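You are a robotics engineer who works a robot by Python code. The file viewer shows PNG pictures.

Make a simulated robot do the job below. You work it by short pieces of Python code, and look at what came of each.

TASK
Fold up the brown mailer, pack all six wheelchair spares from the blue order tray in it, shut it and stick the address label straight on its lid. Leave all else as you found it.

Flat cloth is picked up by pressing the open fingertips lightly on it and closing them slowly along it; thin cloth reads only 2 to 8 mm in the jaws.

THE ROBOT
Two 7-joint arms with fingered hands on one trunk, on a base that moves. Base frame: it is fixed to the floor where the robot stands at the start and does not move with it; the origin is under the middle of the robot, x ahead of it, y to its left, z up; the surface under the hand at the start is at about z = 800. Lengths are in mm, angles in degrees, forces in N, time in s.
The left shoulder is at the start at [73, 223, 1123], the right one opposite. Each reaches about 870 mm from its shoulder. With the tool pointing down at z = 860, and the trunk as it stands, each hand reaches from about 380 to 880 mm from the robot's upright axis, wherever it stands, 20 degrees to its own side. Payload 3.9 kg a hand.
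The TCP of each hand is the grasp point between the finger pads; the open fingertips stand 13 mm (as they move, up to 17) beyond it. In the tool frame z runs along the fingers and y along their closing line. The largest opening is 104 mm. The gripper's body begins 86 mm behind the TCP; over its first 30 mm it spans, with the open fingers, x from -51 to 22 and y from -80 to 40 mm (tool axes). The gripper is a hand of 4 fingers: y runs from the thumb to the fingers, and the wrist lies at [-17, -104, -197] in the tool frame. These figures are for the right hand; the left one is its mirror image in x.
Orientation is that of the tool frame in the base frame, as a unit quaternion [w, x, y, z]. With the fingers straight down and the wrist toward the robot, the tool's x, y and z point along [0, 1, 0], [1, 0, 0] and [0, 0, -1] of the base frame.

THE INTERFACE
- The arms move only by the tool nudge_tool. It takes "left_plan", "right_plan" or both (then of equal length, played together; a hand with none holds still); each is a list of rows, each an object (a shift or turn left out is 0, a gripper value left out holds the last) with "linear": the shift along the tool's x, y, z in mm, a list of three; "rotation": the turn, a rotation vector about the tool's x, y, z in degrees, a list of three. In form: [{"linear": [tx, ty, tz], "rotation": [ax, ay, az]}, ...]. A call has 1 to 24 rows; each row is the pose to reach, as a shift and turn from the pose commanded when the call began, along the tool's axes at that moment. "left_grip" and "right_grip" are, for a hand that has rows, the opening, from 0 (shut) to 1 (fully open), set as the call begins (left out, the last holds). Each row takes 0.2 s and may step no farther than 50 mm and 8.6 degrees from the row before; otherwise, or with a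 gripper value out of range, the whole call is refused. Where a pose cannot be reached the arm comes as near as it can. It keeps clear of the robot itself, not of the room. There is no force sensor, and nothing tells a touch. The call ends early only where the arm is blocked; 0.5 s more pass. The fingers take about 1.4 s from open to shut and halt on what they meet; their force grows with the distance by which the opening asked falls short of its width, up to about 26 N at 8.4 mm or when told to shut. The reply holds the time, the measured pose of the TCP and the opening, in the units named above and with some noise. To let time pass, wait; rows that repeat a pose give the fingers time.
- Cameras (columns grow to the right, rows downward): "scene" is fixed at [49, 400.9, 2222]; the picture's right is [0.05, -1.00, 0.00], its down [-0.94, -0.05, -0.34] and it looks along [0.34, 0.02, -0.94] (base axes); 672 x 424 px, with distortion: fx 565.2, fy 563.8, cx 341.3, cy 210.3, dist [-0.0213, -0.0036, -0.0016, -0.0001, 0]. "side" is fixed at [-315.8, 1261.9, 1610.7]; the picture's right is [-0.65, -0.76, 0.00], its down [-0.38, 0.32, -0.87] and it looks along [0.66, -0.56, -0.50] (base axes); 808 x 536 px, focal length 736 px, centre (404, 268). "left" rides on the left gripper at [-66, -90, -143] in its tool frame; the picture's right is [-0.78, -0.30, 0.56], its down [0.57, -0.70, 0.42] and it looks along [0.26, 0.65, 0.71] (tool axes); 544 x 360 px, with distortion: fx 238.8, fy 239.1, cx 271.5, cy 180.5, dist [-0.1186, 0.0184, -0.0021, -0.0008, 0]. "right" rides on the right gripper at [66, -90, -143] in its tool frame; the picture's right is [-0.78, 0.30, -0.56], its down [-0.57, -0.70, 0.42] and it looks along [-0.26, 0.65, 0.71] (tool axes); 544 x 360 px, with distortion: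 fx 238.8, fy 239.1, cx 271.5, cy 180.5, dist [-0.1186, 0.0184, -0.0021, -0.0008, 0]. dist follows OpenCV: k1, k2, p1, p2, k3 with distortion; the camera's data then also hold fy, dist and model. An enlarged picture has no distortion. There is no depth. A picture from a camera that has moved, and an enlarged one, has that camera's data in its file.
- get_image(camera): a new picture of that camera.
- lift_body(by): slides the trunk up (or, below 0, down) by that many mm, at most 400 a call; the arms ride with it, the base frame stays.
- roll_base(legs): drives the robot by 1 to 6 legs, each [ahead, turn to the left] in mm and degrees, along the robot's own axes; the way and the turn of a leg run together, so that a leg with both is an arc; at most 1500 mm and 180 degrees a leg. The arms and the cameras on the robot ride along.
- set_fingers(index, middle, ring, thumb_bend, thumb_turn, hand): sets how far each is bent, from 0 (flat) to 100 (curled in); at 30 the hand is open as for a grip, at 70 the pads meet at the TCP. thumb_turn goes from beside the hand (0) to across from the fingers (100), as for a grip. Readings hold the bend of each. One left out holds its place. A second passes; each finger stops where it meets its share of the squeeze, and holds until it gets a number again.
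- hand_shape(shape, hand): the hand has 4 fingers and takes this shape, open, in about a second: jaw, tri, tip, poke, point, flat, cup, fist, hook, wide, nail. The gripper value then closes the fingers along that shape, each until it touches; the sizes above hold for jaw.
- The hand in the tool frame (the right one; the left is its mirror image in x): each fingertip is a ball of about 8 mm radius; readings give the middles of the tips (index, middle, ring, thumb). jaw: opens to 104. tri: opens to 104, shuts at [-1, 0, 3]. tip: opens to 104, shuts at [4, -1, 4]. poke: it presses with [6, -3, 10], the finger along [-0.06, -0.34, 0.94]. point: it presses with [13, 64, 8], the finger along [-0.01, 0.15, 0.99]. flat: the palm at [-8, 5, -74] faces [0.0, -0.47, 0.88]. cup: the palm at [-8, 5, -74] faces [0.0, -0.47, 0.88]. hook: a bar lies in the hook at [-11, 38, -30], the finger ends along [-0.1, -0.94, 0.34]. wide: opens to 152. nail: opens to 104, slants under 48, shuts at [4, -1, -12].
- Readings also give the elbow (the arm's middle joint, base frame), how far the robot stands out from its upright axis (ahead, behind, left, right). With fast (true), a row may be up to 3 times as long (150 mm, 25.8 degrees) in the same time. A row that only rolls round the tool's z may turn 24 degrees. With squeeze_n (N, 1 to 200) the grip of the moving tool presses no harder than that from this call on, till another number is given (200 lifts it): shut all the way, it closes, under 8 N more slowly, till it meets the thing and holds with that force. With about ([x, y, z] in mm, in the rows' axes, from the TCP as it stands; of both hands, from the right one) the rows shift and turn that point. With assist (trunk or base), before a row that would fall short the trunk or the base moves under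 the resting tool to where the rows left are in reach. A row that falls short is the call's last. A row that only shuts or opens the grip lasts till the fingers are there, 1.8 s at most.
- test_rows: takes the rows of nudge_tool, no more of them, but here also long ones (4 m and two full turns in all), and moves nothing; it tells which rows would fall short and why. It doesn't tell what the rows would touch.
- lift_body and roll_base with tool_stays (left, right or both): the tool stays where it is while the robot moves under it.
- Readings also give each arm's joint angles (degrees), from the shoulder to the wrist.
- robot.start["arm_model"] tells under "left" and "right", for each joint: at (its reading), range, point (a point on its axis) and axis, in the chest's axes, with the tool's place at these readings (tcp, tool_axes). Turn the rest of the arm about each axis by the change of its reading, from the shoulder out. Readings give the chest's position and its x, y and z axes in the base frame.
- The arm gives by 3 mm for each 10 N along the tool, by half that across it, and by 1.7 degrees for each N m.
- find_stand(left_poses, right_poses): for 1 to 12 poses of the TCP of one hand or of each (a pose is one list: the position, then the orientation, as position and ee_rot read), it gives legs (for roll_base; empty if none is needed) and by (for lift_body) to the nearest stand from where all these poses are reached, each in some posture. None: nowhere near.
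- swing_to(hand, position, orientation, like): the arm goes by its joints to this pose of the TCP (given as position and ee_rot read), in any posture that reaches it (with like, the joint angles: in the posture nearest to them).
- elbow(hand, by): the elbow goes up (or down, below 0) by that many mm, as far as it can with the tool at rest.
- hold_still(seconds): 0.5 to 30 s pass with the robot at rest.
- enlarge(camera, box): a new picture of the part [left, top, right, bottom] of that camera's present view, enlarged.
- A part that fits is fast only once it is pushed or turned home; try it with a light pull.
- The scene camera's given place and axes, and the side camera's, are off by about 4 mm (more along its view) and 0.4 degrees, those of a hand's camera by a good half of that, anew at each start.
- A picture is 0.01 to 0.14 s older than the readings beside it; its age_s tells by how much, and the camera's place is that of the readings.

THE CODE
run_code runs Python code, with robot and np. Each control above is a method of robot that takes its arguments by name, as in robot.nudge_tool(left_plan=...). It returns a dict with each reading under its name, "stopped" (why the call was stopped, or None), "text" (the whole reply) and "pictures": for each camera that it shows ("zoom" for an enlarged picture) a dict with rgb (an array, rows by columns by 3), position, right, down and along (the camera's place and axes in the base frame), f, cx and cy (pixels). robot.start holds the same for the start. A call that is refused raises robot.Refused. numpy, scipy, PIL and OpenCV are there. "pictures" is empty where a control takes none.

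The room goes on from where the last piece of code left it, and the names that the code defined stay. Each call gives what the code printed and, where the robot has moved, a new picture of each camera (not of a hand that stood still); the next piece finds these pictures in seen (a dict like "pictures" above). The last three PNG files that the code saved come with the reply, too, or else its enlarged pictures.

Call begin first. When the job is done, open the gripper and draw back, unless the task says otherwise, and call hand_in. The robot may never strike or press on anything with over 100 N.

Request:
begin()

```text
The code runs in /workdir/runs/start0.
t: 0.0
left_position: [493.9, 352.5, 1003.2]
left_ee_rot: [0.0, 0.707, 0.707, 0.0]
left_grip_width: 103.2
left_shape: jaw
left_bend: [30.0, 30.0, 30.0, 30.0, 98.0]
left_fingertips: [[-11.7, 58.5, 2.8], [11.4, 60.3, 3.6], [35.3, 60.2, 0.5], [0.3, -59.7, 1.3]]
left_joint angles: [9.6, 54.7, 13.9, 132.6, 53.8, -98.8, 29.2]
left_elbow: [139.0, 461.0, 968.6]
right_position: [552.6, -99.9, 1060.5]
right_ee_rot: [0.0, 0.707, 0.707, 0.0]
right_grip_width: 103.3
right_shape: jaw
right_bend: [30.0, 30.0, 30.0, 30.0, 98.0]
right_fingertips: [[11.7, 59.0, 2.7], [-10.3, 59.7, 4.2], [-34.9, 59.0, -0.5], [0.8, -60.0, 0.6]]
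right_joint angles: [69.6, 58.5, -37.3, 105.8, -117.5, 95.2, -128.1]
right_elbow: [313.8, -406.6, 1131.0]
trunk travel left (down, up): [-575.0, 365.0]
robot x, y, heading: [2.0, 1.7, -0.1]
stands out: [629.0, 235.0, 541.0, 483.0]
chest position: [-0.2, -0.0, 1123.2]
chest axes: [[1.0, 0.0, -0.0002], [0.0, 1.0, -0.0001], [0.0002, 0.0001, 1.0]]
at 0 s; pictures: scene, right, left, side
```

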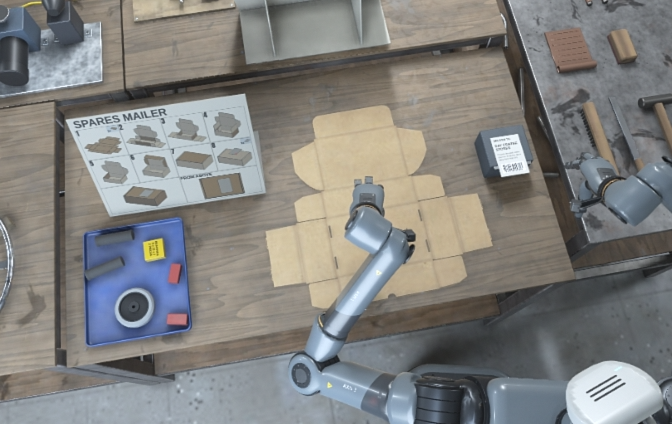

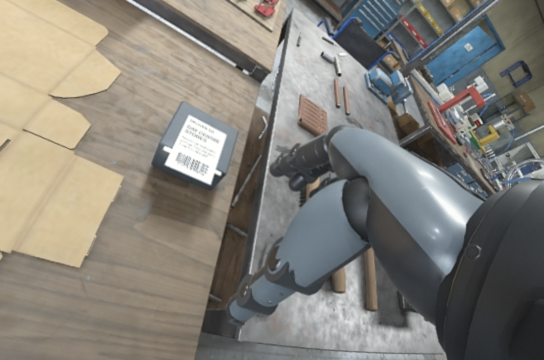

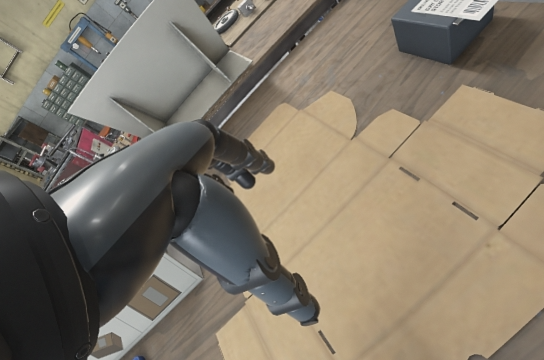

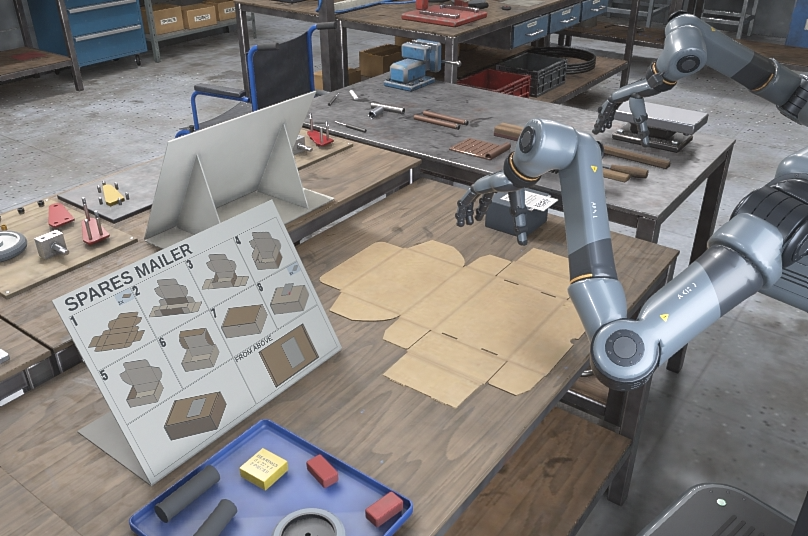

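```python
from PIL import Image
def sv(p,name):
    Image.fromarray(p['rgb']).save(name)
r=robot.enlarge(camera='side',box=[50,190,350,490]); sv(r['pictures']['zoom'],'a.png')
print({k:v for k,v in r['pictures']['zoom'].items() if k!='rgb'}, r['pictures']['zoom']['rgb'].shape)
r=robot.enlarge(camera='scene',box=[60,85,275,225]); sv(r['pictures']['zoom'],'b.png')
r=robot.enlarge(camera='scene',box=[60,205,220,355]); sv(r['pictures']['zoom'],'c.png')
print(robot.start.keys())
print(robot.start['arm_model'])
print({k:v for k,v in robot.start['pictures']['scene'].items() if k!='rgb'})
```

```text
{'position': array([-315.8, 1261.9, 1610.7]), 'right': array([-0.6465, -0.7629,  0.    ]), 'down': array([-0.3806,  0.3225, -0.8667]), 'along': array([ 0.6613, -0.5603, -0.4988]), 'f': 1315.6, 'cx': 721.8, 'cy': 139.4, 'age_s': 0.044} (536, 808, 3)
dict_keys(['stopped', 'text', 't', 'left_position', 'left_ee_rot', 'left_grip_width', 'left_shape', 'left_bend', 'left_fingertips', 'left_joint angles', 'left_elbow', 'right_position', 'right_ee_rot', 'right_grip_width', 'right_shape', 'right_bend', 'right_fingertips', 'right_joint angles', 'right_elbow', 'trunk travel left (down, up)', 'robot x, y, heading', 'stands out', 'chest position', 'chest axes', 'pictures', 'arm_model'])
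{'left': {'at': [9.63, 54.66, 13.88, 132.61, 53.78, -98.8, 29.25], 'range': [[-66.0, 170.0], [-23.0, 147.0], [-147.0, 147.0], [2.0, 144.0], [-164.0, 164.0], [-115.0, 115.0], [-172.0, 172.0]], 'point': [[69.8, 153.5, 0.1], [73.2, 222.9, 0.4], [84.8, 293.4, -48.9], [139.4, 460.6, -153.4], [226.2, 427.5, -88.9], [388.5, 369.4, 77.9], [421.6, 369.4, 33.9]], 'axis': [[0.0, -0.9553, -0.2956], [0.9859, -0.0494, 0.16], [-0.1329, -0.8125, 0.5677], [0.3354, -0.5758, -0.7456], [-0.5965, 0.4828, -0.6412], [-0.3901, -0.8725, -0.2941], [-0.602, -0.0001, 0.7985]], 'slides': [False, False, False, False, False, False, False], 'tcp': [493.0, 352.6, -118.7], 'tool_axes': [[0.0, 1.0, 0.0001], [1.0, 0.0, 0.0002], [0.0002, 0.0001, -1.0]]}, 'right': {'at': [69.63, 58.51, -37.35, 105.81, -117.46, 95.2, -128.08], 'range': [[-66.0, 170.0], [-23.0, 147.0], [-147.0, 147.0], [2.0, 144.0], [-164.0, 164.0], [-115.0, 115.0], [-172.0, 172.0]], 'point': [[69.8, -153.6, 0.1], [89.1, -219.2, 12.9], [150.1, -280.6, 8.1], [312.1, -405.6, 10.3], [385.1, -335.4, 60.6], [447.3, -115.8, 134.0], [480.4, -115.7, 90.1]], 'axis': [[0.0, -0.9554, 0.2955], [-0.348, -0.277, -0.8957], [0.704, -0.7081, -0.0545], [-0.2811, -0.3483, 0.8943], [0.4357, 0.7839, 0.4423], [-0.6291, 0.6167, -0.4732], [0.6016, 0.0007, -0.7988]], 'slides': [False, False, False, False, False, False, False], 'tcp': [551.7, -98.8, -62.6], 'tool_axes': [[-0.0006, 1.0, 0.0005], [1.0, 0.0006, -0.0003], [-0.0003, 0.0005, -1.0]]}}
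{'position': array([  49. ,  400.9, 2222. ]), 'right': array([ 0.0532, -0.9986,  0.    ]), 'down': array([-0.9399, -0.0501, -0.3379]), 'along': array([ 0.3374,  0.018 , -0.9412]), 'f': 565.2, 'cx': 341.3, 'cy': 210.3, 'fy': 563.8, 'dist': array([-0.0213, -0.0036, -0.0016, -0.0001,  0.    ]), 'model': 'radial', 'age_s': 0.035}
at 0 s; pictures: a.png, b.png, c.png
```

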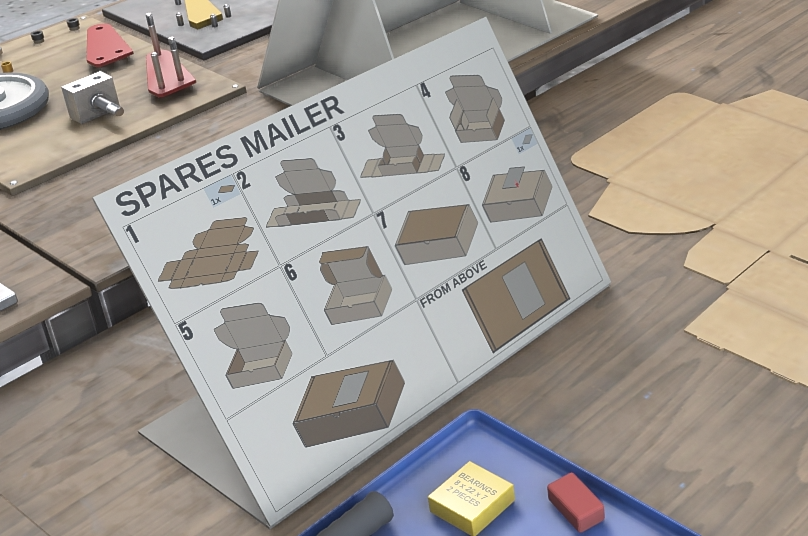

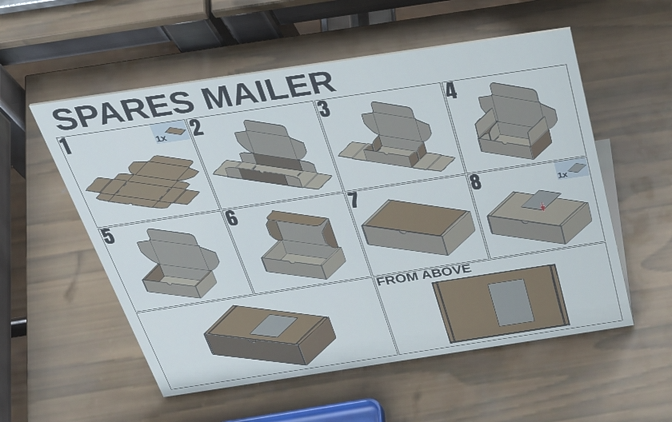

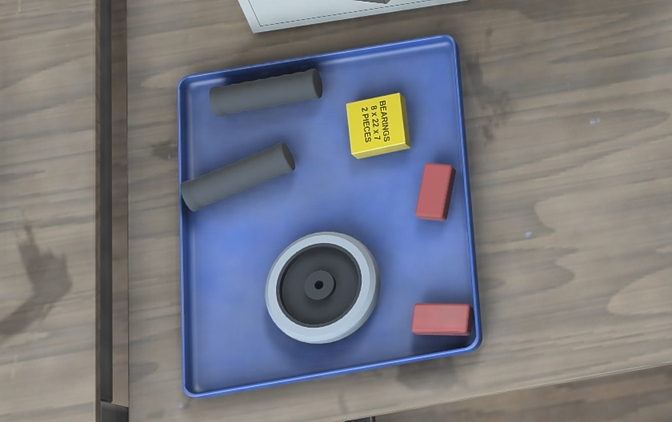

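```python
def zoom(cam,box,name,scale=1):
    r=robot.enlarge(camera=cam,box=box); p=r['pictures']['zoom']
    im=Image.fromarray(p['rgb'])
    if scale!=1: im=im.resize((int(im.width*scale),int(im.height*scale)),Image.BICUBIC)
    im.save(name); return p
zoom('scene',[70,105,175,175],'a.png',1.5)
zoom('scene',[155,95,260,165],'b.png',1.5)
zoom('scene',[110,150,265,210],'c.png',1.5)
```

```text
at 0 s; pictures: a.png, b.png, c.png
```

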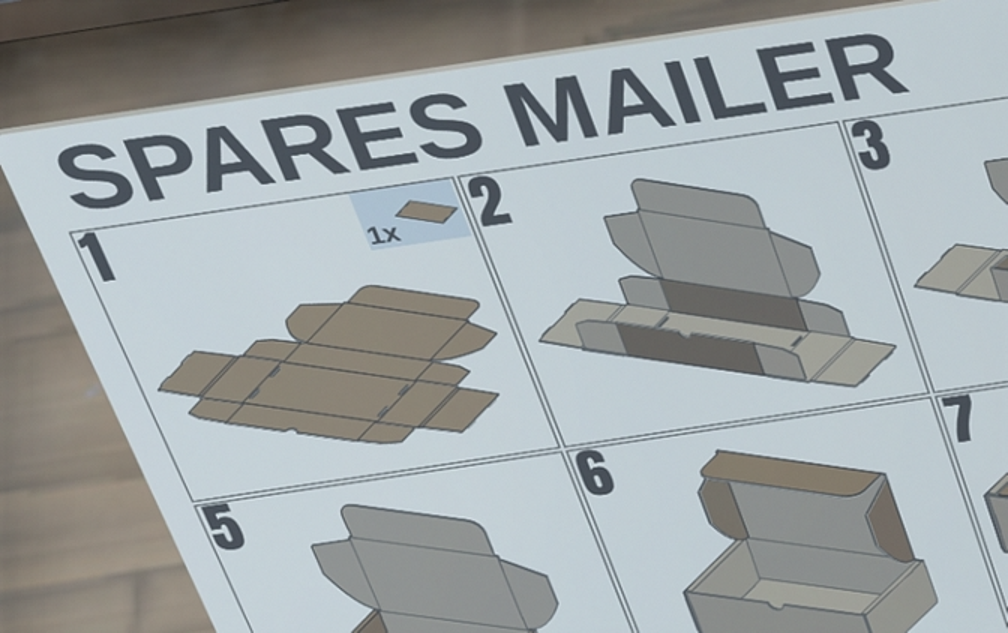

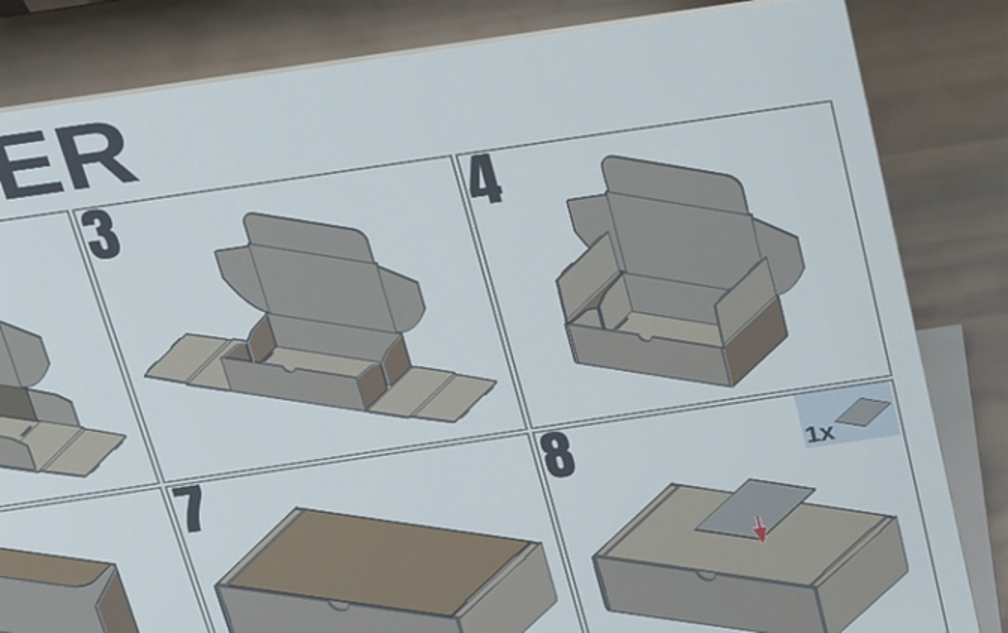

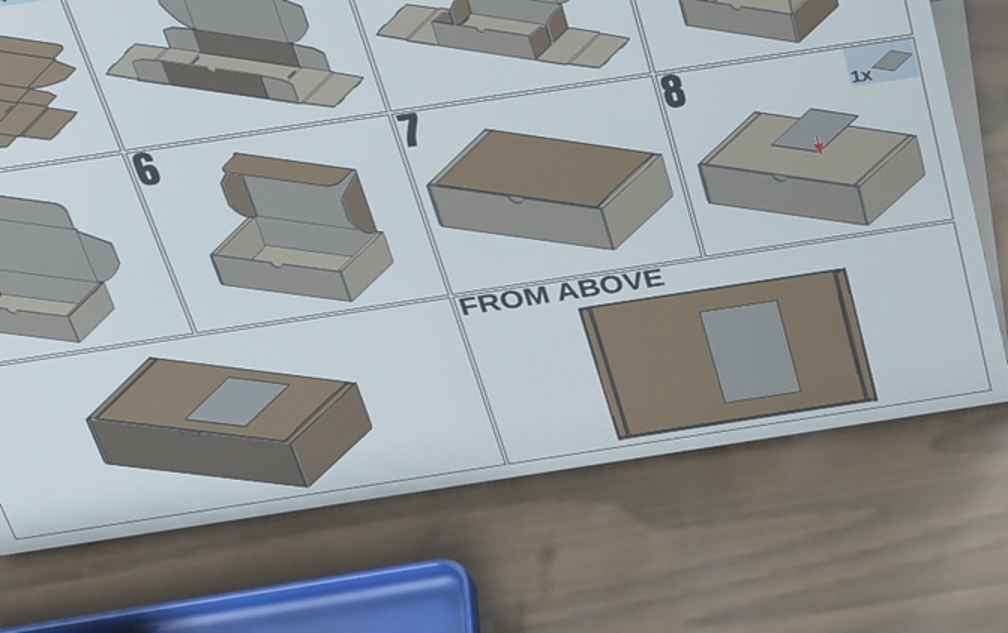

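```python
zoom('side',[80,260,215,350],'a.png',1.3)
zoom('side',[190,220,325,310],'b.png',1.3)
zoom('side',[110,300,260,400],'c.png',1.3)
```

```text
at 0 s; pictures: a.png, b.png, c.png
```

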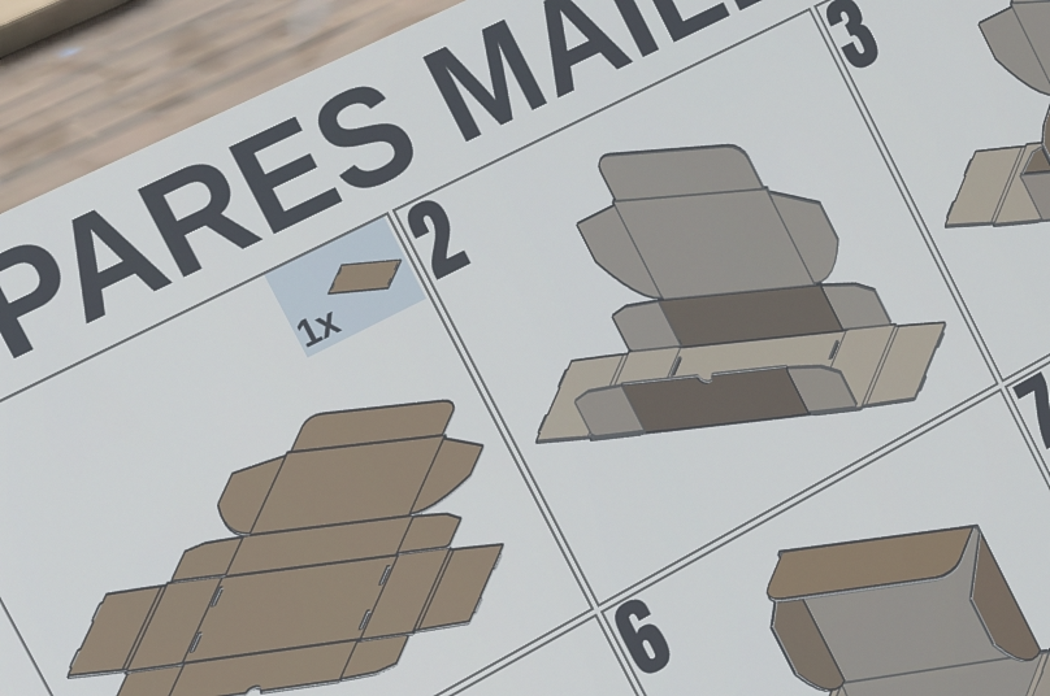

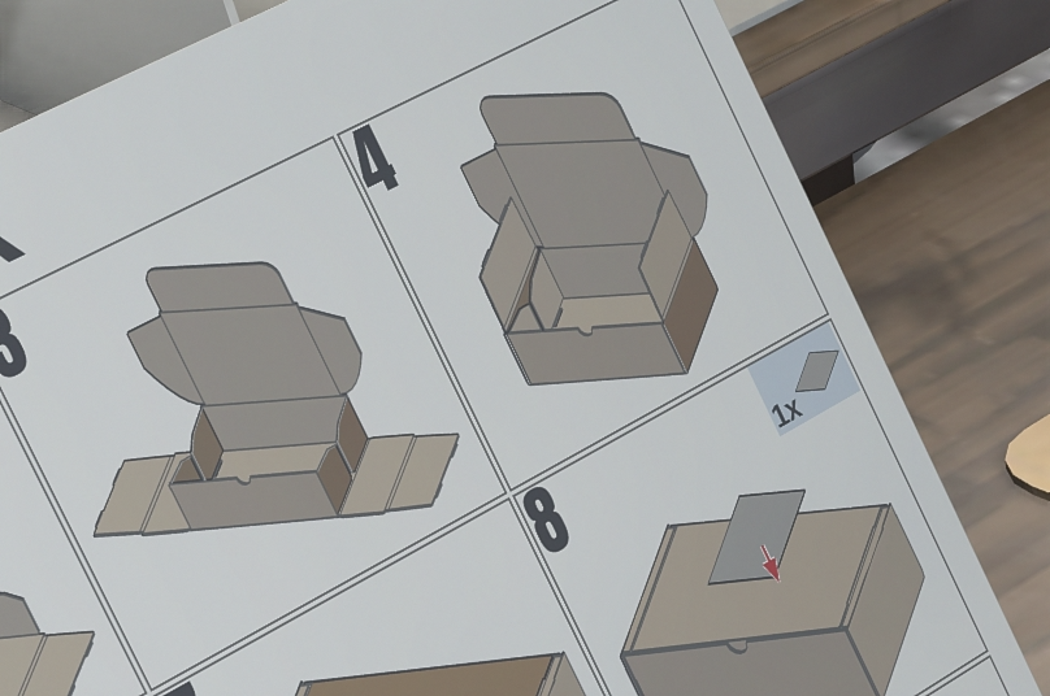

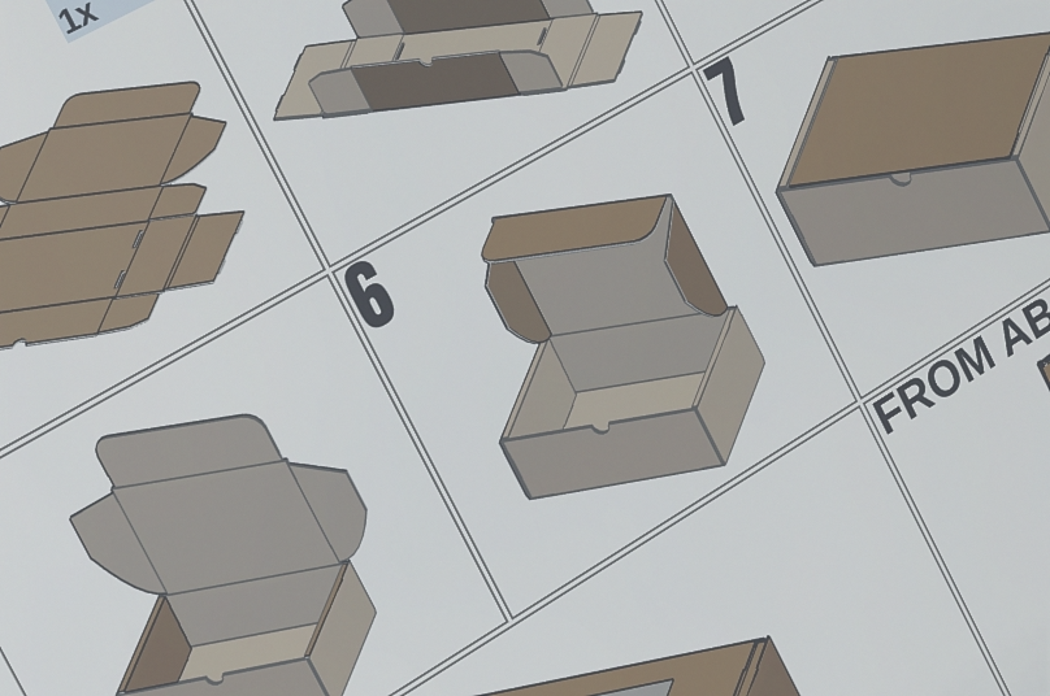

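```python
import cv2
from scipy.spatial.transform import Rotation as Rot
np.set_printoptions(precision=1,suppress=True,linewidth=160)
def ray(p,u,v):
    f=p['f']; fy=p.get('fy',f)
    if 'dist' in p and p['dist'] is not None:
        K=np.array([[f,0,p['cx']],[0,fy,p['cy']],[0,0,1.]])
        xy=cv2.undistortPointsIter(np.array([[[u,v]]],float),K,np.array(p['dist'],float),None,None,(3,50,1e-9))[0,0]
    else: xy=np.array([(u-p['cx'])/f,(v-p['cy'])/fy])
    d=xy[0]*np.array(p['right'])+xy[1]*np.array(p['down'])+np.array(p['along'])
    return np.array(p['position'],float),d/np.linalg.norm(d)
def onz(p,u,v,z):
    o,d=ray(p,u,v); return o+d*(z-o[2])/d[2]
def proj(p,X):
    X=np.atleast_2d(np.array(X,float))-np.array(p['position'])
    c=np.stack([X@np.array(p['right']),X@np.array(p['down']),X@np.array(p['along'])],1)
    x=c[:,0]/c[:,2]; y=c[:,1]/c[:,2]
    f=p['f']; fy=p.get('fy',f)
    if 'dist' in p and p['dist'] is not None:
        k1,k2,p1,p2,k3=p['dist']; r2=x*x+y*y; rad=1+k1*r2+k2*r2**2+k3*r2**3
        x,y=x*rad+2*p1*x*y+p2*(r2+2*x*x), y*rad+p1*(r2+2*y*y)+2*p2*x*y
    return np.stack([f*x+p['cx'],fy*y+p['cy']],1)
def tri(*obs):
    A=np.zeros((3,3));b=np.zeros(3);R=[]
    for p,u,v in obs:
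        o,d=ray(p,u,v);M=np.eye(3)-np.outer(d,d);A+=M;b+=M@o;R.append((o,d))
    X=np.linalg.solve(A,b)
    return X,[round(float(np.linalg.norm(np.cross(X-o,d))),1) for o,d in R]
S0=robot.start['pictures']
for n,(u,v) in dict(tabletopleft=(66,108),tblfr=(575,280),mail_c=(380,240),disp=(505,155),tray=(137,280)).items():
    print(n,onz(S0['scene'],u,v,800))
zoom('scene',[455,110,555,195],'a.png',1.3)
zoom('side',[470,170,580,245],'b.png',1.3)
zoom('right',[130,85,260,205],'c.png',1.5)
```

```text
tabletopleft [ 828.8 1235.2  800. ]
tblfr [ 399.7 -182.   800. ]
mail_c [481.2 322.3 800. ]
disp [745.9 -17.  800. ]
tray [340.1 941.8 800. ]
at 0 s; pictures: a.png, b.png, c.png
```

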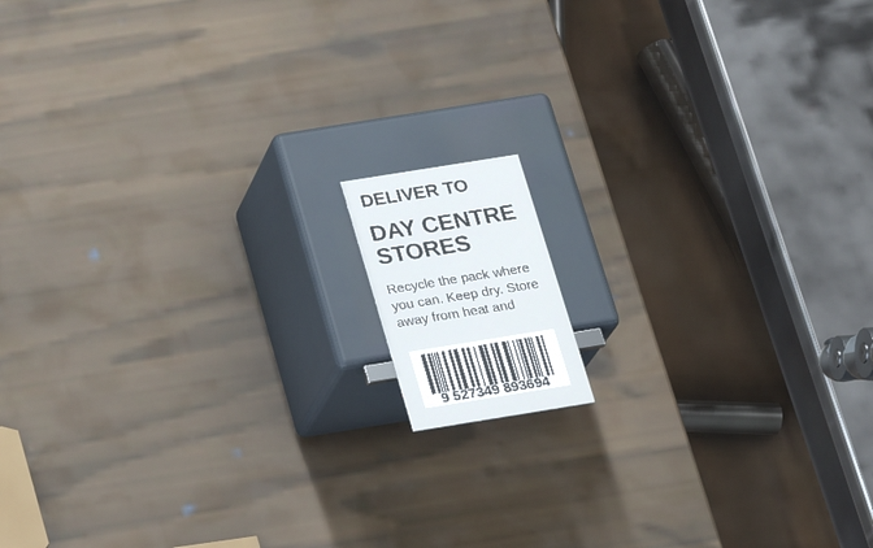

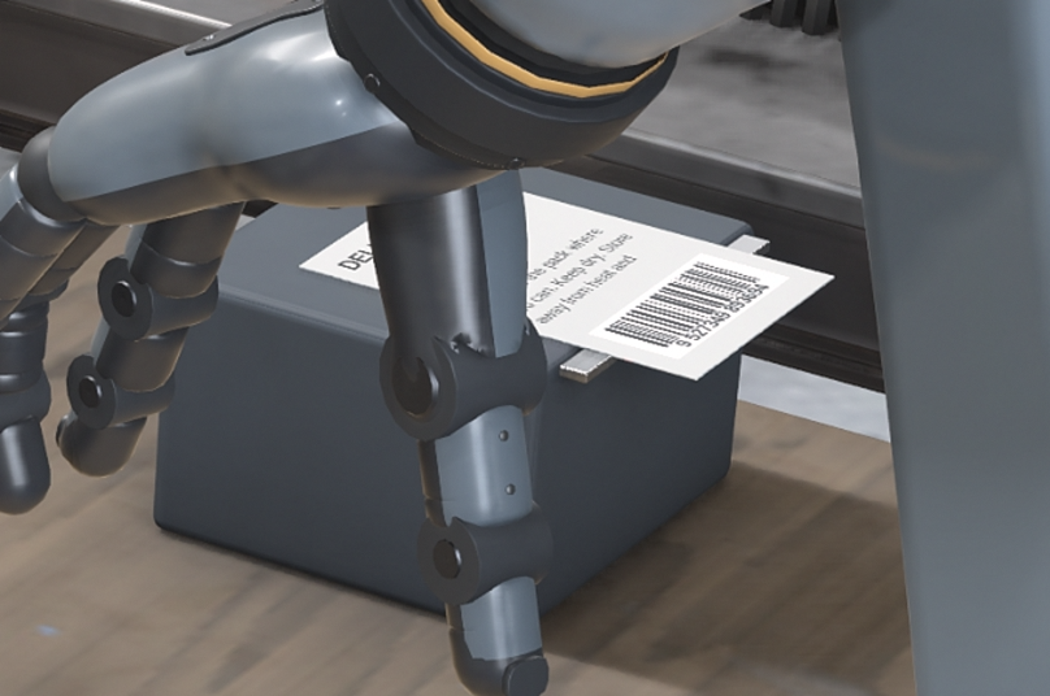

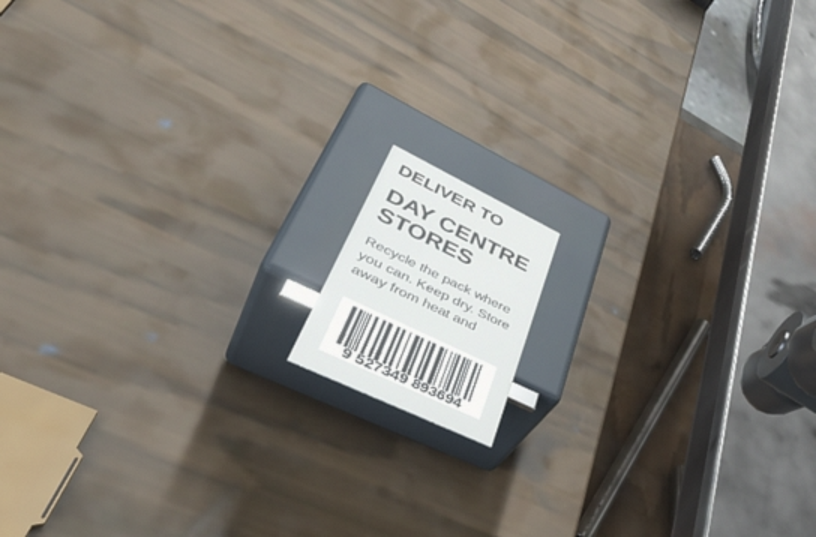

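```python
from scipy.spatial.transform import Slerp
def q2R(q): return Rot.from_quat([q[1],q[2],q[3],q[0]]).as_matrix()
def R2q(R):
    q=Rot.from_matrix(R).as_quat(); return [float(q[3]),float(q[0]),float(q[1]),float(q[2])]
ST=dict(robot.start)
CMD={}
def upd(r):
    for k,v in r.items():
        if k not in('pictures','text'): ST[k]=v
    return r
def meas(h): return np.array(ST[h+'_position'],float), q2R(ST[h+'_ee_rot'])
def sync(h=None,n=1):
    for hh in ([h] if h else ['left','right']): CMD[hh]=meas(hh)
sync()
RD=np.array([[0,1,0],[1,0,0],[0,0,-1.]]).T
def Rz(a): return Rot.from_euler('z',a,degrees=True).as_matrix()
def Rx(a): return Rot.from_euler('x',a,degrees=True).as_matrix()
def Ry(a): return Rot.from_euler('y',a,degrees=True).as_matrix()
def Rax(ax,a):
    ax=np.array(ax,float); return Rot.from_rotvec(ax/np.linalg.norm(ax)*np.radians(a)).as_matrix()
def angd(Ra,Rb): return np.degrees(np.linalg.norm(Rot.from_matrix(Ra.T@Rb).as_rotvec()))
def interp(a,b,t):
    rv=Rot.from_matrix(a[1].T@b[1]).as_rotvec()
    return (a[0]+(b[0]-a[0])*t, a[1]@Rot.from_rotvec(rv*t).as_matrix())
def rowof(c,t):
    return {'linear':[float(x) for x in c[1].T@(t[0]-c[0])],'rotation':[float(x) for x in np.degrees(Rot.from_matrix(c[1].T@t[1]).as_rotvec())]}
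def densify(paths,step,astep):
    # paths: {hand:[poses]} equal lengths
    out={h:[] for h in paths}; prev={h:CMD[h] for h in paths}
    n=len(next(iter(paths.values())))
    for i in range(n):
        k=1
        for h in paths:
            t=paths[h][i]; t=(np.array(t[0],float),t[1] if t[1] is not None else prev[h][1]); paths[h][i]=t
            k=max(k,int(np.ceil(np.linalg.norm(t[0]-prev[h][0])/step-1e-6)),int(np.ceil(angd(prev[h][1],t[1])/astep-1e-6)))
        for h in paths:
            out[h]+=[interp(prev[h],paths[h][i],(j+1)/k) for j in range(k)]; prev[h]=paths[h][i]
    return out
def go(left=None,right=None,step=35,astep=7,lg=None,rg=None,quiet=False,**kw):
    paths={}
    for h,p in (('left',left),('right',right)):
        if p is not None: paths[h]=[p] if isinstance(p,tuple) else list(p)
    d=densify(paths,step,astep); n=len(next(iter(d.values()))); i=0; ok=True
    while i<n:
        m=min(24,n-i)
        # keep relative rotation under 170
        while m>1 and any(max(angd(CMD[h][1],t[1]) for t in d[h][i:i+m])>160 for h in d): m-=1
        a={h+'_plan':[rowof(CMD[h],t) for t in d[h][i:i+m]] for h in d}
        if lg is not None and 'left' in d: a['left_grip']=lg
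        if rg is not None and 'right' in d: a['right_grip']=rg
        r=upd(robot.nudge_tool(**a,**kw)); global LAST; LAST=r
        for h in d: CMD[h]=d[h][i+m-1]
        i+=m
        if r['stopped']:
            print('STOPPED:',r['stopped']); ok=False
            for h in d: sync(h)
            break
    if not quiet or not ok:
        for h in d:
            p,R=meas(h); t=d[h][-1]
            print(h,'at',p,'err',p-t[0],'ang %.1f'%angd(R,t[1]),'w',ST[h+'_grip_width'],'q',np.array(ST[h+'_joint angles']).round())
    return ok
def test(left=None,right=None):
    a={}
    for h,p in (('left',left),('right',right)):
        if p is not None:
            p=[p] if isinstance(p,tuple) else p
            a[h+'_plan']=[rowof(CMD[h],(np.array(t[0],float),t[1])) for t in p]
    r=robot.test_rows(**a); return r
r=test(left=([430,640,1120],RD)); print(r['text'])
go(left=([430,640,1120],RD))
print(LAST['text'])
```

```text
every row is in reach
left fingertips at the last pose, as now bent (base frame): [[488.0, 628.0, 1117.0], [489.0, 651.0, 1116.0], [489.0, 675.0, 1120.0], [369.0, 640.0, 1119.0]]
left at [ 427.7  639.  1119.7] err [-2.3 -1.  -0.3] ang 0.2 w 103.7 q [   8.   75.   44.   88.   75. -103.  -11.]
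t: 2.6
left_position: [427.7, 639.0, 1119.7]
left_ee_rot: [0.001, 0.708, 0.706, 0.0]
left_grip_width: 103.7
left_shape: jaw
left_bend: [30.0, 30.0, 30.0, 30.0, 98.0]
left_fingertips: [[-11.7, 58.5, 2.8], [11.4, 60.3, 3.6], [35.3, 60.2, 0.5], [0.3, -59.7, 1.3]]
left_joint angles: [8.5, 75.4, 43.6, 87.9, 75.1, -102.9, -10.6]
left_elbow: [114.1, 506.5, 1072.5]
right_position: [552.8, -99.9, 1060.2]
right_ee_rot: [0.0, 0.707, 0.707, 0.0]
right_grip_width: 103.3
right_shape: jaw
right_bend: [30.0, 30.0, 30.0, 30.0, 98.0]
right_fingertips: [[11.7, 59.0, 2.7], [-10.3, 59.7, 4.2], [-34.9, 59.0, -0.5], [0.8, -60.0, 0.6]]
right_joint angles: [69.7, 58.5, -37.3, 105.7, -117.4, 95.2, -128.1]
right_elbow: [313.8, -406.6, 1131.0]
left joints allow a turn about the tool's z of: [50.0, -100.0]
trunk travel left (down, up): [-575.0, 365.0]
robot x, y, heading: [2.0, 1.7, -0.1]
stands out: [630.0, 235.0, 696.0, 483.0]
chest position: [-0.3, 0.7, 1121.6]
chest axes: [[1.0, 0.0, -0.0002], [0.0, 1.0, 0.0], [0.0002, 0.0, 1.0]]
at 3 s; pictures: scene, left, side
```

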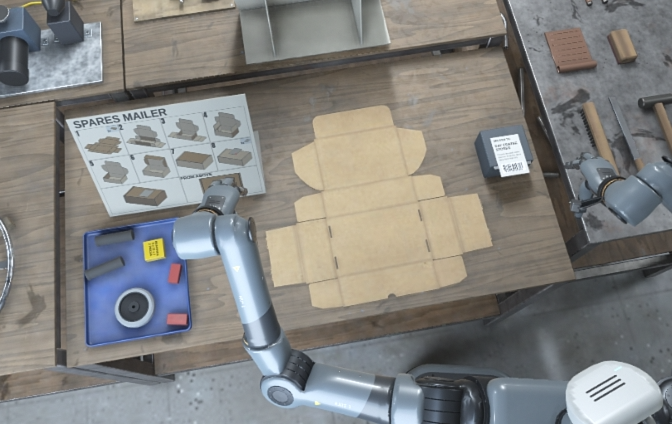

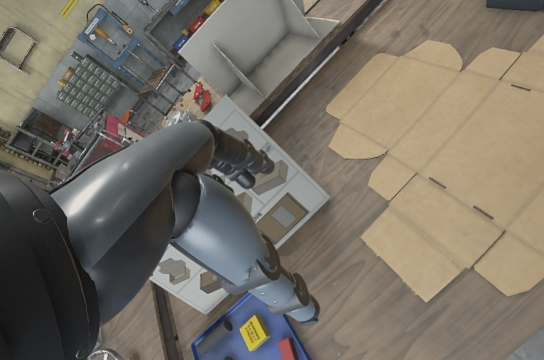

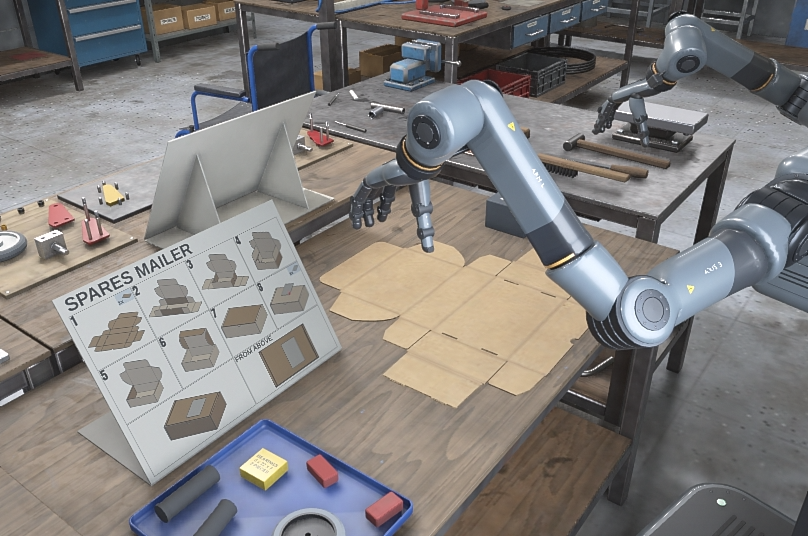

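```python
PA=zoom('scene',[255,95,505,315],'a.png',1.6)
PB=zoom('side',[305,225,605,425],'b.png',1.4)
PL=zoom('left',[320,30,544,310],'c.png',2)
print(PA['rgb'].shape,PB['rgb'].shape,PL['rgb'].shape)
```

```text
(422, 672, 3) (536, 808, 3) (358, 544, 3)
at 3 s; pictures: a.png, b.png, c.png
```

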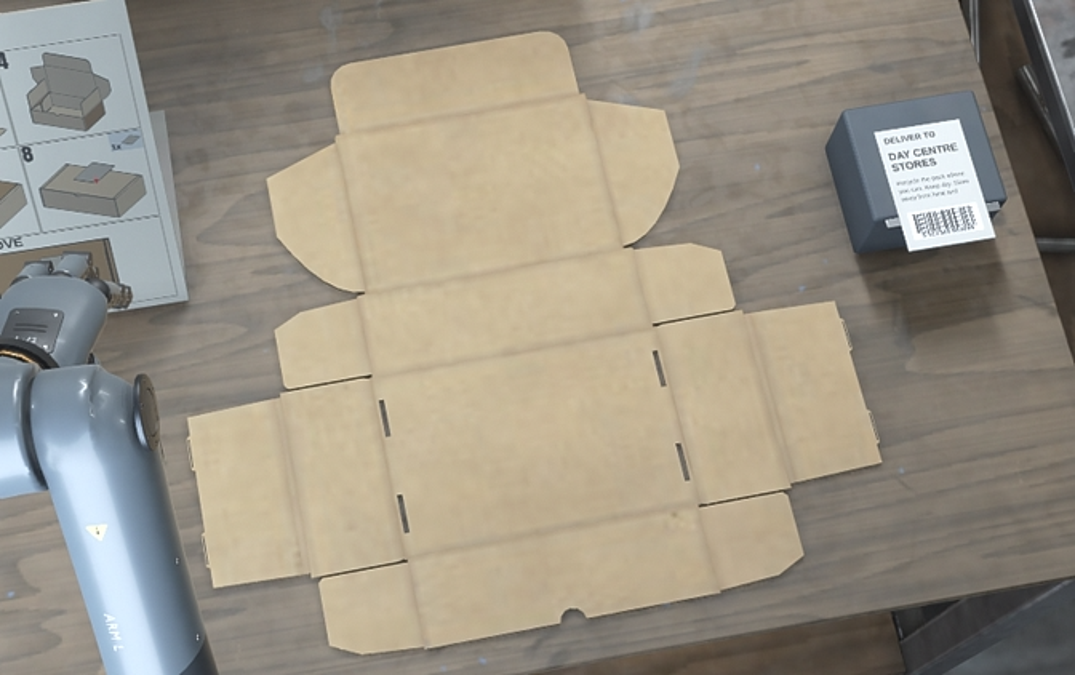

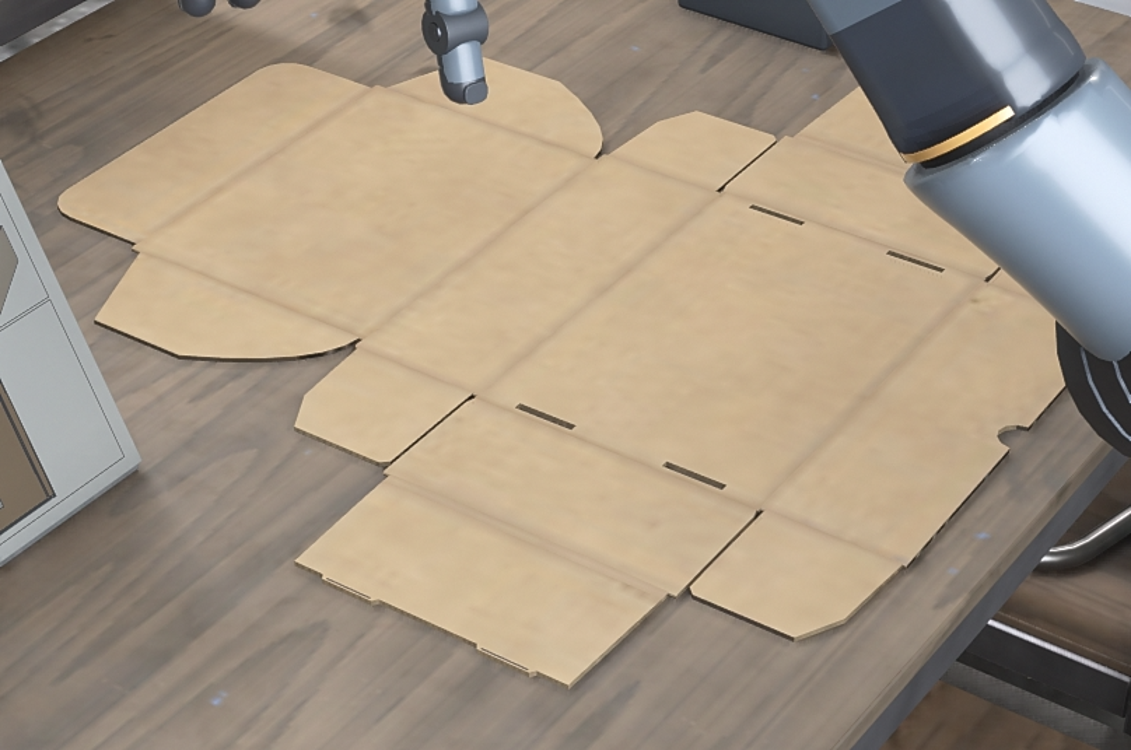

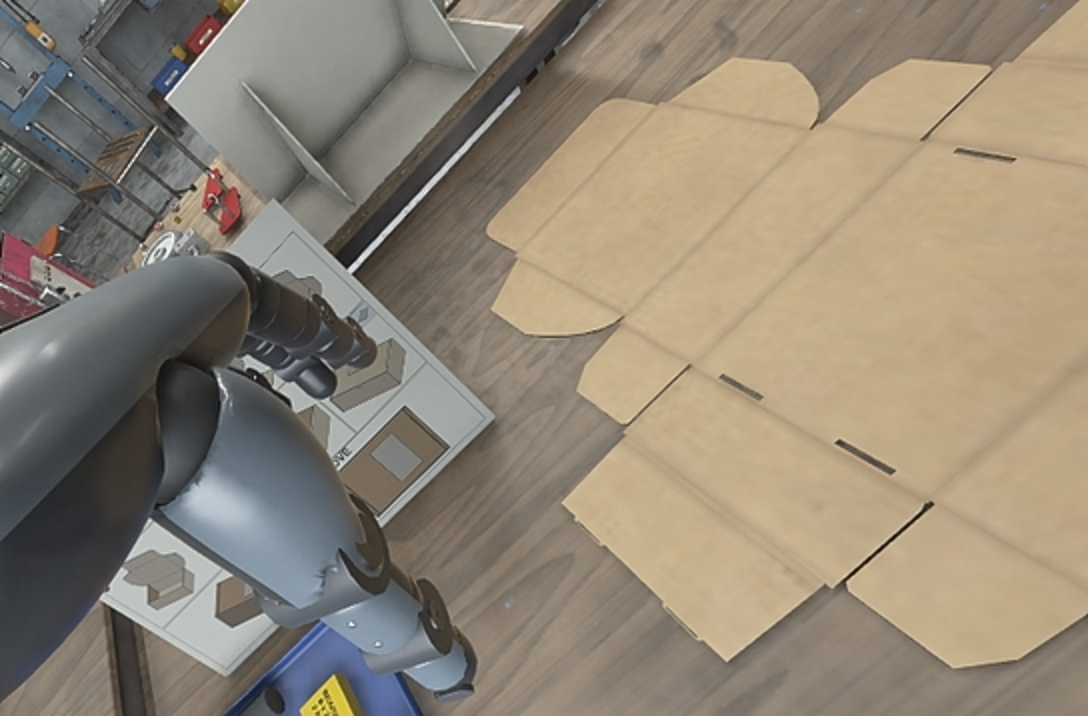

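```python
def sc(p,s,u,v): return (p,(u+.5)/s-.5,(v+.5)/s-.5)
pts={ 'baseBL':[(371,376),(473,397),(689,366)],
'baseFL':[(407,561),(760,511),(931,503)],
'baseBR':[(654,325),(720,191),(923,138)],
'baseFR':[(699,506),(988,280),None],
'lidhL':[(364,292),(359,340),(623,317)],
'lidhR':[(624,247),(598,157),(812,127)],
'innerLB':[(188,417),(295,562),(562,502)],
'innerLF':[(213,586),(570,683),(727,659)],
'slotLB':[(384.5,418),(545,416),(741,387)],
'slotLF':[(403.5,514),(695,475),(865,456)],
'slotRB':[(659,368),(777,214),(985,155)],
}
for k,v in pts.items():
    obs=[sc(p,s,*uv) for p,s,uv in zip((PA,PB,PL),(1.6,1.4,2),v) if uv]
    X,e=tri(*obs); print(k,X,e, [onz(*o,803)[:2] for o in obs])
```

```text
baseBL [541.9 467.7 801. ] [6.0, 1.7, 6.8] [array([535. , 468.5]), array([538.6, 472.1]), array([548.1, 465.4])]
baseFL [379.9 426.6 799.9] [6.1, 1.6, 5.4] [array([373.2, 428.1]), array([378.4, 430.9]), array([384.2, 424.5])]
baseBR [600.  223.4 806.3] [5.4, 3.6, 7.4] [array([595.4, 223.3]), array([600.5, 224.9]), array([609.8, 214.7])]
baseFR [435.1 185.6 805.3] [2.4, 2.4] [array([433.6, 184.1]), array([439.8, 183.1])]
lidhL [619.2 478.6 802.7] [5.7, 2.8, 7.3] [array([613. , 479.6]), array([616.4, 482.7]), array([626.8, 474.7])]
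lidhR [671.6 251.1 808.4] [5.0, 4.1, 7.5] [array([668.5, 250.6]), array([674.1, 250.9]), array([684.5, 241. ])]
innerLB [496.4 622.7 799.5] [6.0, 0.5, 6.5] [array([489.3, 623.5]), array([492.2, 626. ]), array([501.8, 620.8])]
innerLF [349.2 585.9 800.1] [5.8, 0.9, 5.6] [array([343.4, 588.2]), array([347.1, 587.1]), array([354.2, 583.7])]
slotLB [503.4 453.1 802.9] [5.8, 1.7, 6.4] [array([497.4, 454.5]), array([502.6, 455.5]), array([509.4, 449.5])]
slotLF [419.5 431.6 802.1] [6.0, 1.1, 6.0] [array([413.4, 433.3]), array([418.8, 433.8]), array([424.7, 428.6])]
slotRB [559.6 218.8 806.8] [5.0, 3.2, 6.3] [array([555.6, 218.7]), array([561.8, 219. ]), array([567.7, 210.2])]
at 3 s; pictures: none, as the robot has not moved
```

```python
def rect(p,o,ang,z,ur,vr,s=2.0,name=None,grid=50):
    # top view; picture up = +u, left = +v
    eu=np.array([np.cos(np.radians(ang)),np.sin(np.radians(ang)),0]); ev=np.array([-eu[1],eu[0],0])
    us=np.arange(ur[1],ur[0],-1/s); vs=np.arange(vr[1],vr[0],-1/s)
    V,U=np.meshgrid(vs,us); X=np.array([o[0],o[1],z])+U[...,None]*eu+V[...,None]*ev
    uv=proj(p,X.reshape(-1,3)).reshape(U.shape+(2,)).astype(np.float32)
    im=cv2.remap(p['rgb'],uv[...,0],uv[...,1],cv2.INTER_CUBIC)
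    if grid:
        ov=im.copy()
        for u in range(int(np.ceil(ur[0]/grid))*grid,int(ur[1])+1,grid):
            y=int(round((ur[1]-u)*s)); cv2.line(ov,(0,y),(im.shape[1],y),(0,255,255),1); cv2.putText(im,str(u),(2,y-2),0,0.4,(255,255,0),1);cv2.putText(ov,str(u),(2,y-2),0,0.4,(255,255,0),1)
        for v in range(int(np.ceil(vr[0]/grid))*grid,int(vr[1])+1,grid):
            x=int(round((vr[1]-v)*s)); cv2.line(ov,(x,0),(x,im.shape[0]),(0,255,255),1); cv2.putText(im,str(v),(x+2,12),0,0.4,(255,255,0),1);cv2.putText(ov,str(v),(x+2,12),0,0.4,(255,255,0),1)
        im=cv2.addWeighted(im,0.7,ov,0.3,0)
    if name: Image.fromarray(im).save(name)
    return im
rect(PA,[484.3,326],13.9,803,(-220,440),(-330,330),1.7,'a.png')
zoom('scene',[380,270,672,424],'b.png',1.3)
zoom('side',[500,300,808,536],'c.png',1.)
for uv in [(440,366),(520,378)]: print(onz(seen['scene'],*uv,300))
```

```text
[209.   83.6 300. ]
[ 183.6 -178.8  300. ]
at 3 s; pictures: a.png, b.png, c.png
```

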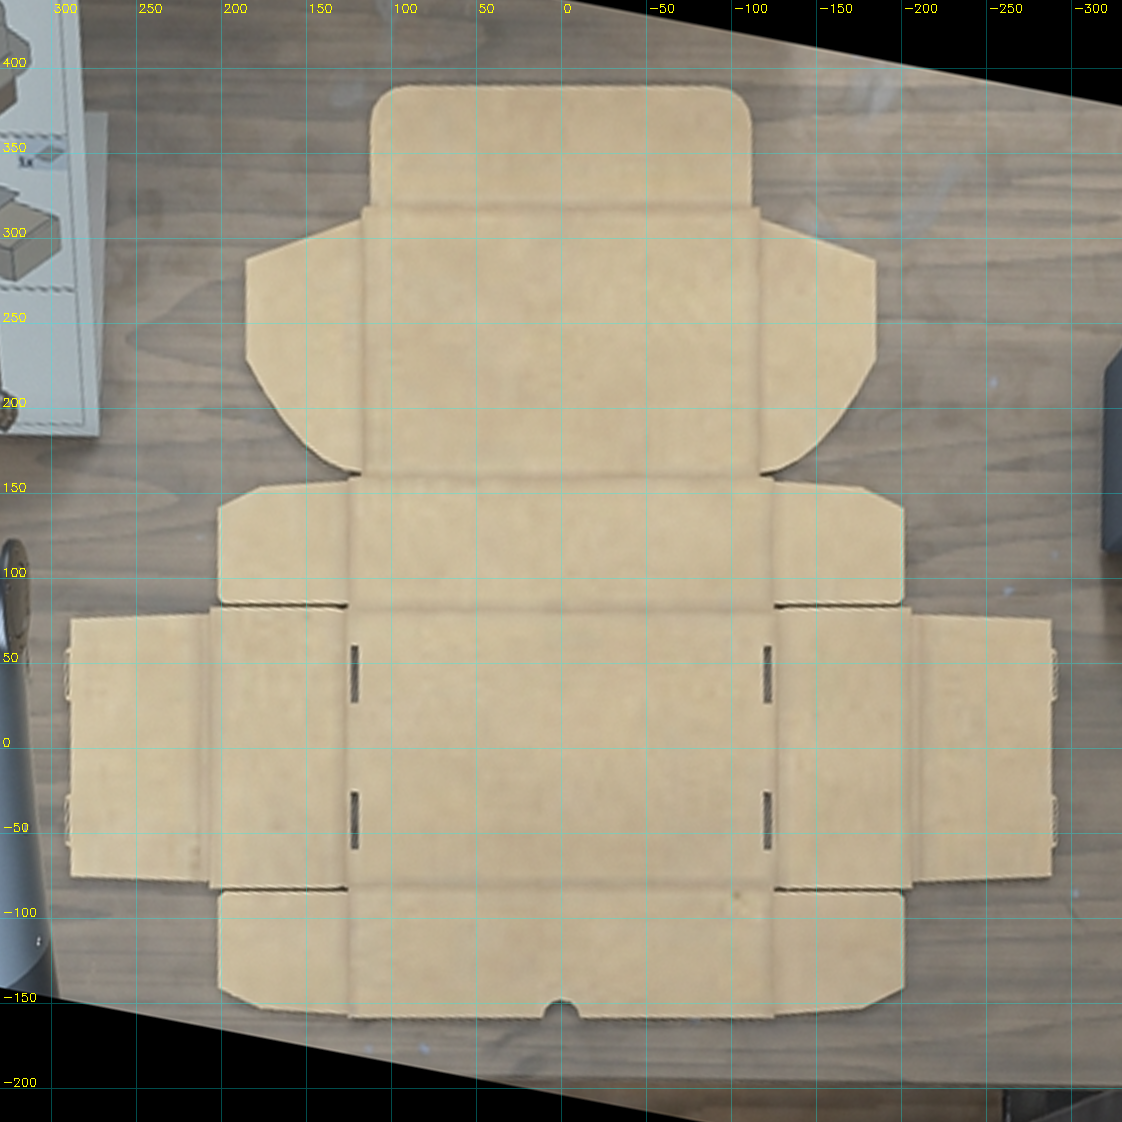

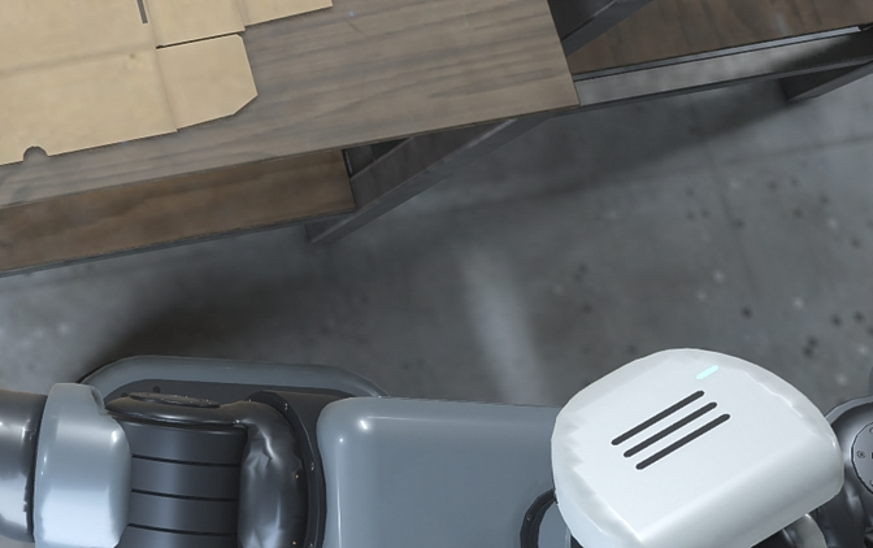

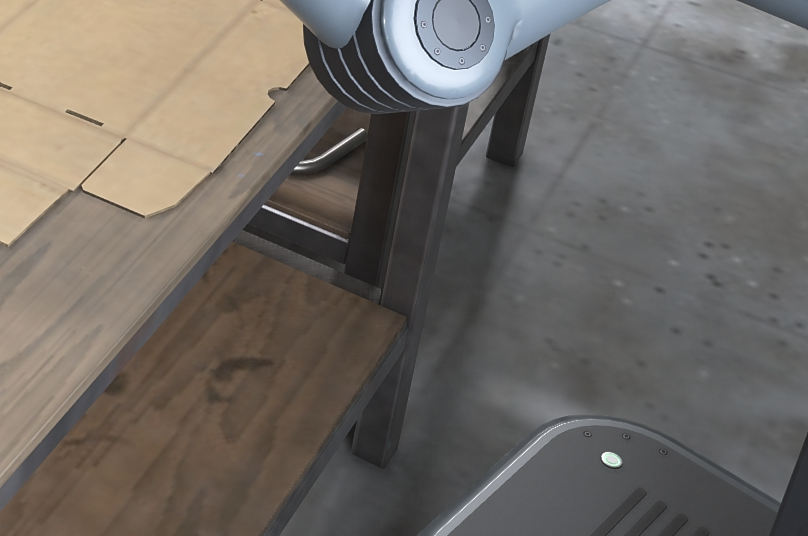

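```python
print('card top L',tri((S0['scene'],66,120),(S0['side'],53,302)))
print('card top R',tri((S0['scene'],245,94),(S0['side'],272,200)))
print('card bot R',tri((S0['scene'],265,193),(S0['side'],342,349)))
print('card bot L',tri((S0['scene'],111,217),(S0['side'],152,485)))
r=upd(robot.lift_body(by=150)); sync(); print(r['text'])
```

```text
card top L (array([ 654.9, 1076. , 1060.6]), [0.7, 0.7])
card top R (array([ 746.5,  667. , 1061.3]), [2.2, 2.2])
card bot R (array([596.8, 636.8, 804.8]), [1.3, 1.3])
card bot L (array([ 507.5, 1042.1,  802.3]), [2.1, 2.1])
t: 5.1
left_position: [426.9, 639.5, 1268.0]
left_ee_rot: [0.0, 0.707, 0.707, 0.0]
left_grip_width: 103.7
left_shape: jaw
left_bend: [30.0, 30.0, 30.0, 30.0, 98.0]
left_fingertips: [[-11.7, 58.5, 2.8], [11.4, 60.3, 3.6], [35.3, 60.2, 0.5], [0.3, -59.7, 1.3]]
left_joint angles: [7.8, 75.7, 43.7, 87.9, 75.5, -102.4, -10.5]
left_elbow: [111.7, 508.2, 1226.7]
right_position: [552.8, -99.9, 1208.6]
right_ee_rot: [-0.001, 0.707, 0.707, 0.0]
right_grip_width: 103.3
right_shape: jaw
right_bend: [30.0, 30.0, 30.0, 30.0, 98.0]
right_fingertips: [[11.7, 59.0, 2.7], [-10.3, 59.7, 4.2], [-34.6, 60.0, -0.7], [0.8, -60.0, 0.6]]
right_joint angles: [69.7, 58.6, -37.4, 105.8, -117.3, 95.1, -128.1]
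right_elbow: [313.4, -404.8, 1283.0]
trunk travel left (down, up): [-725.0, 215.0]
robot x, y, heading: [2.0, 1.7, -0.1]
stands out: [630.0, 235.0, 697.0, 483.0]
chest position: [0.1, 0.3, 1270.5]
chest axes: [[1.0, 0.0, -0.0005], [0.0, 1.0, -0.0003], [0.0005, 0.0003, 1.0]]
at 5 s; pictures: scene, right, left, side
```

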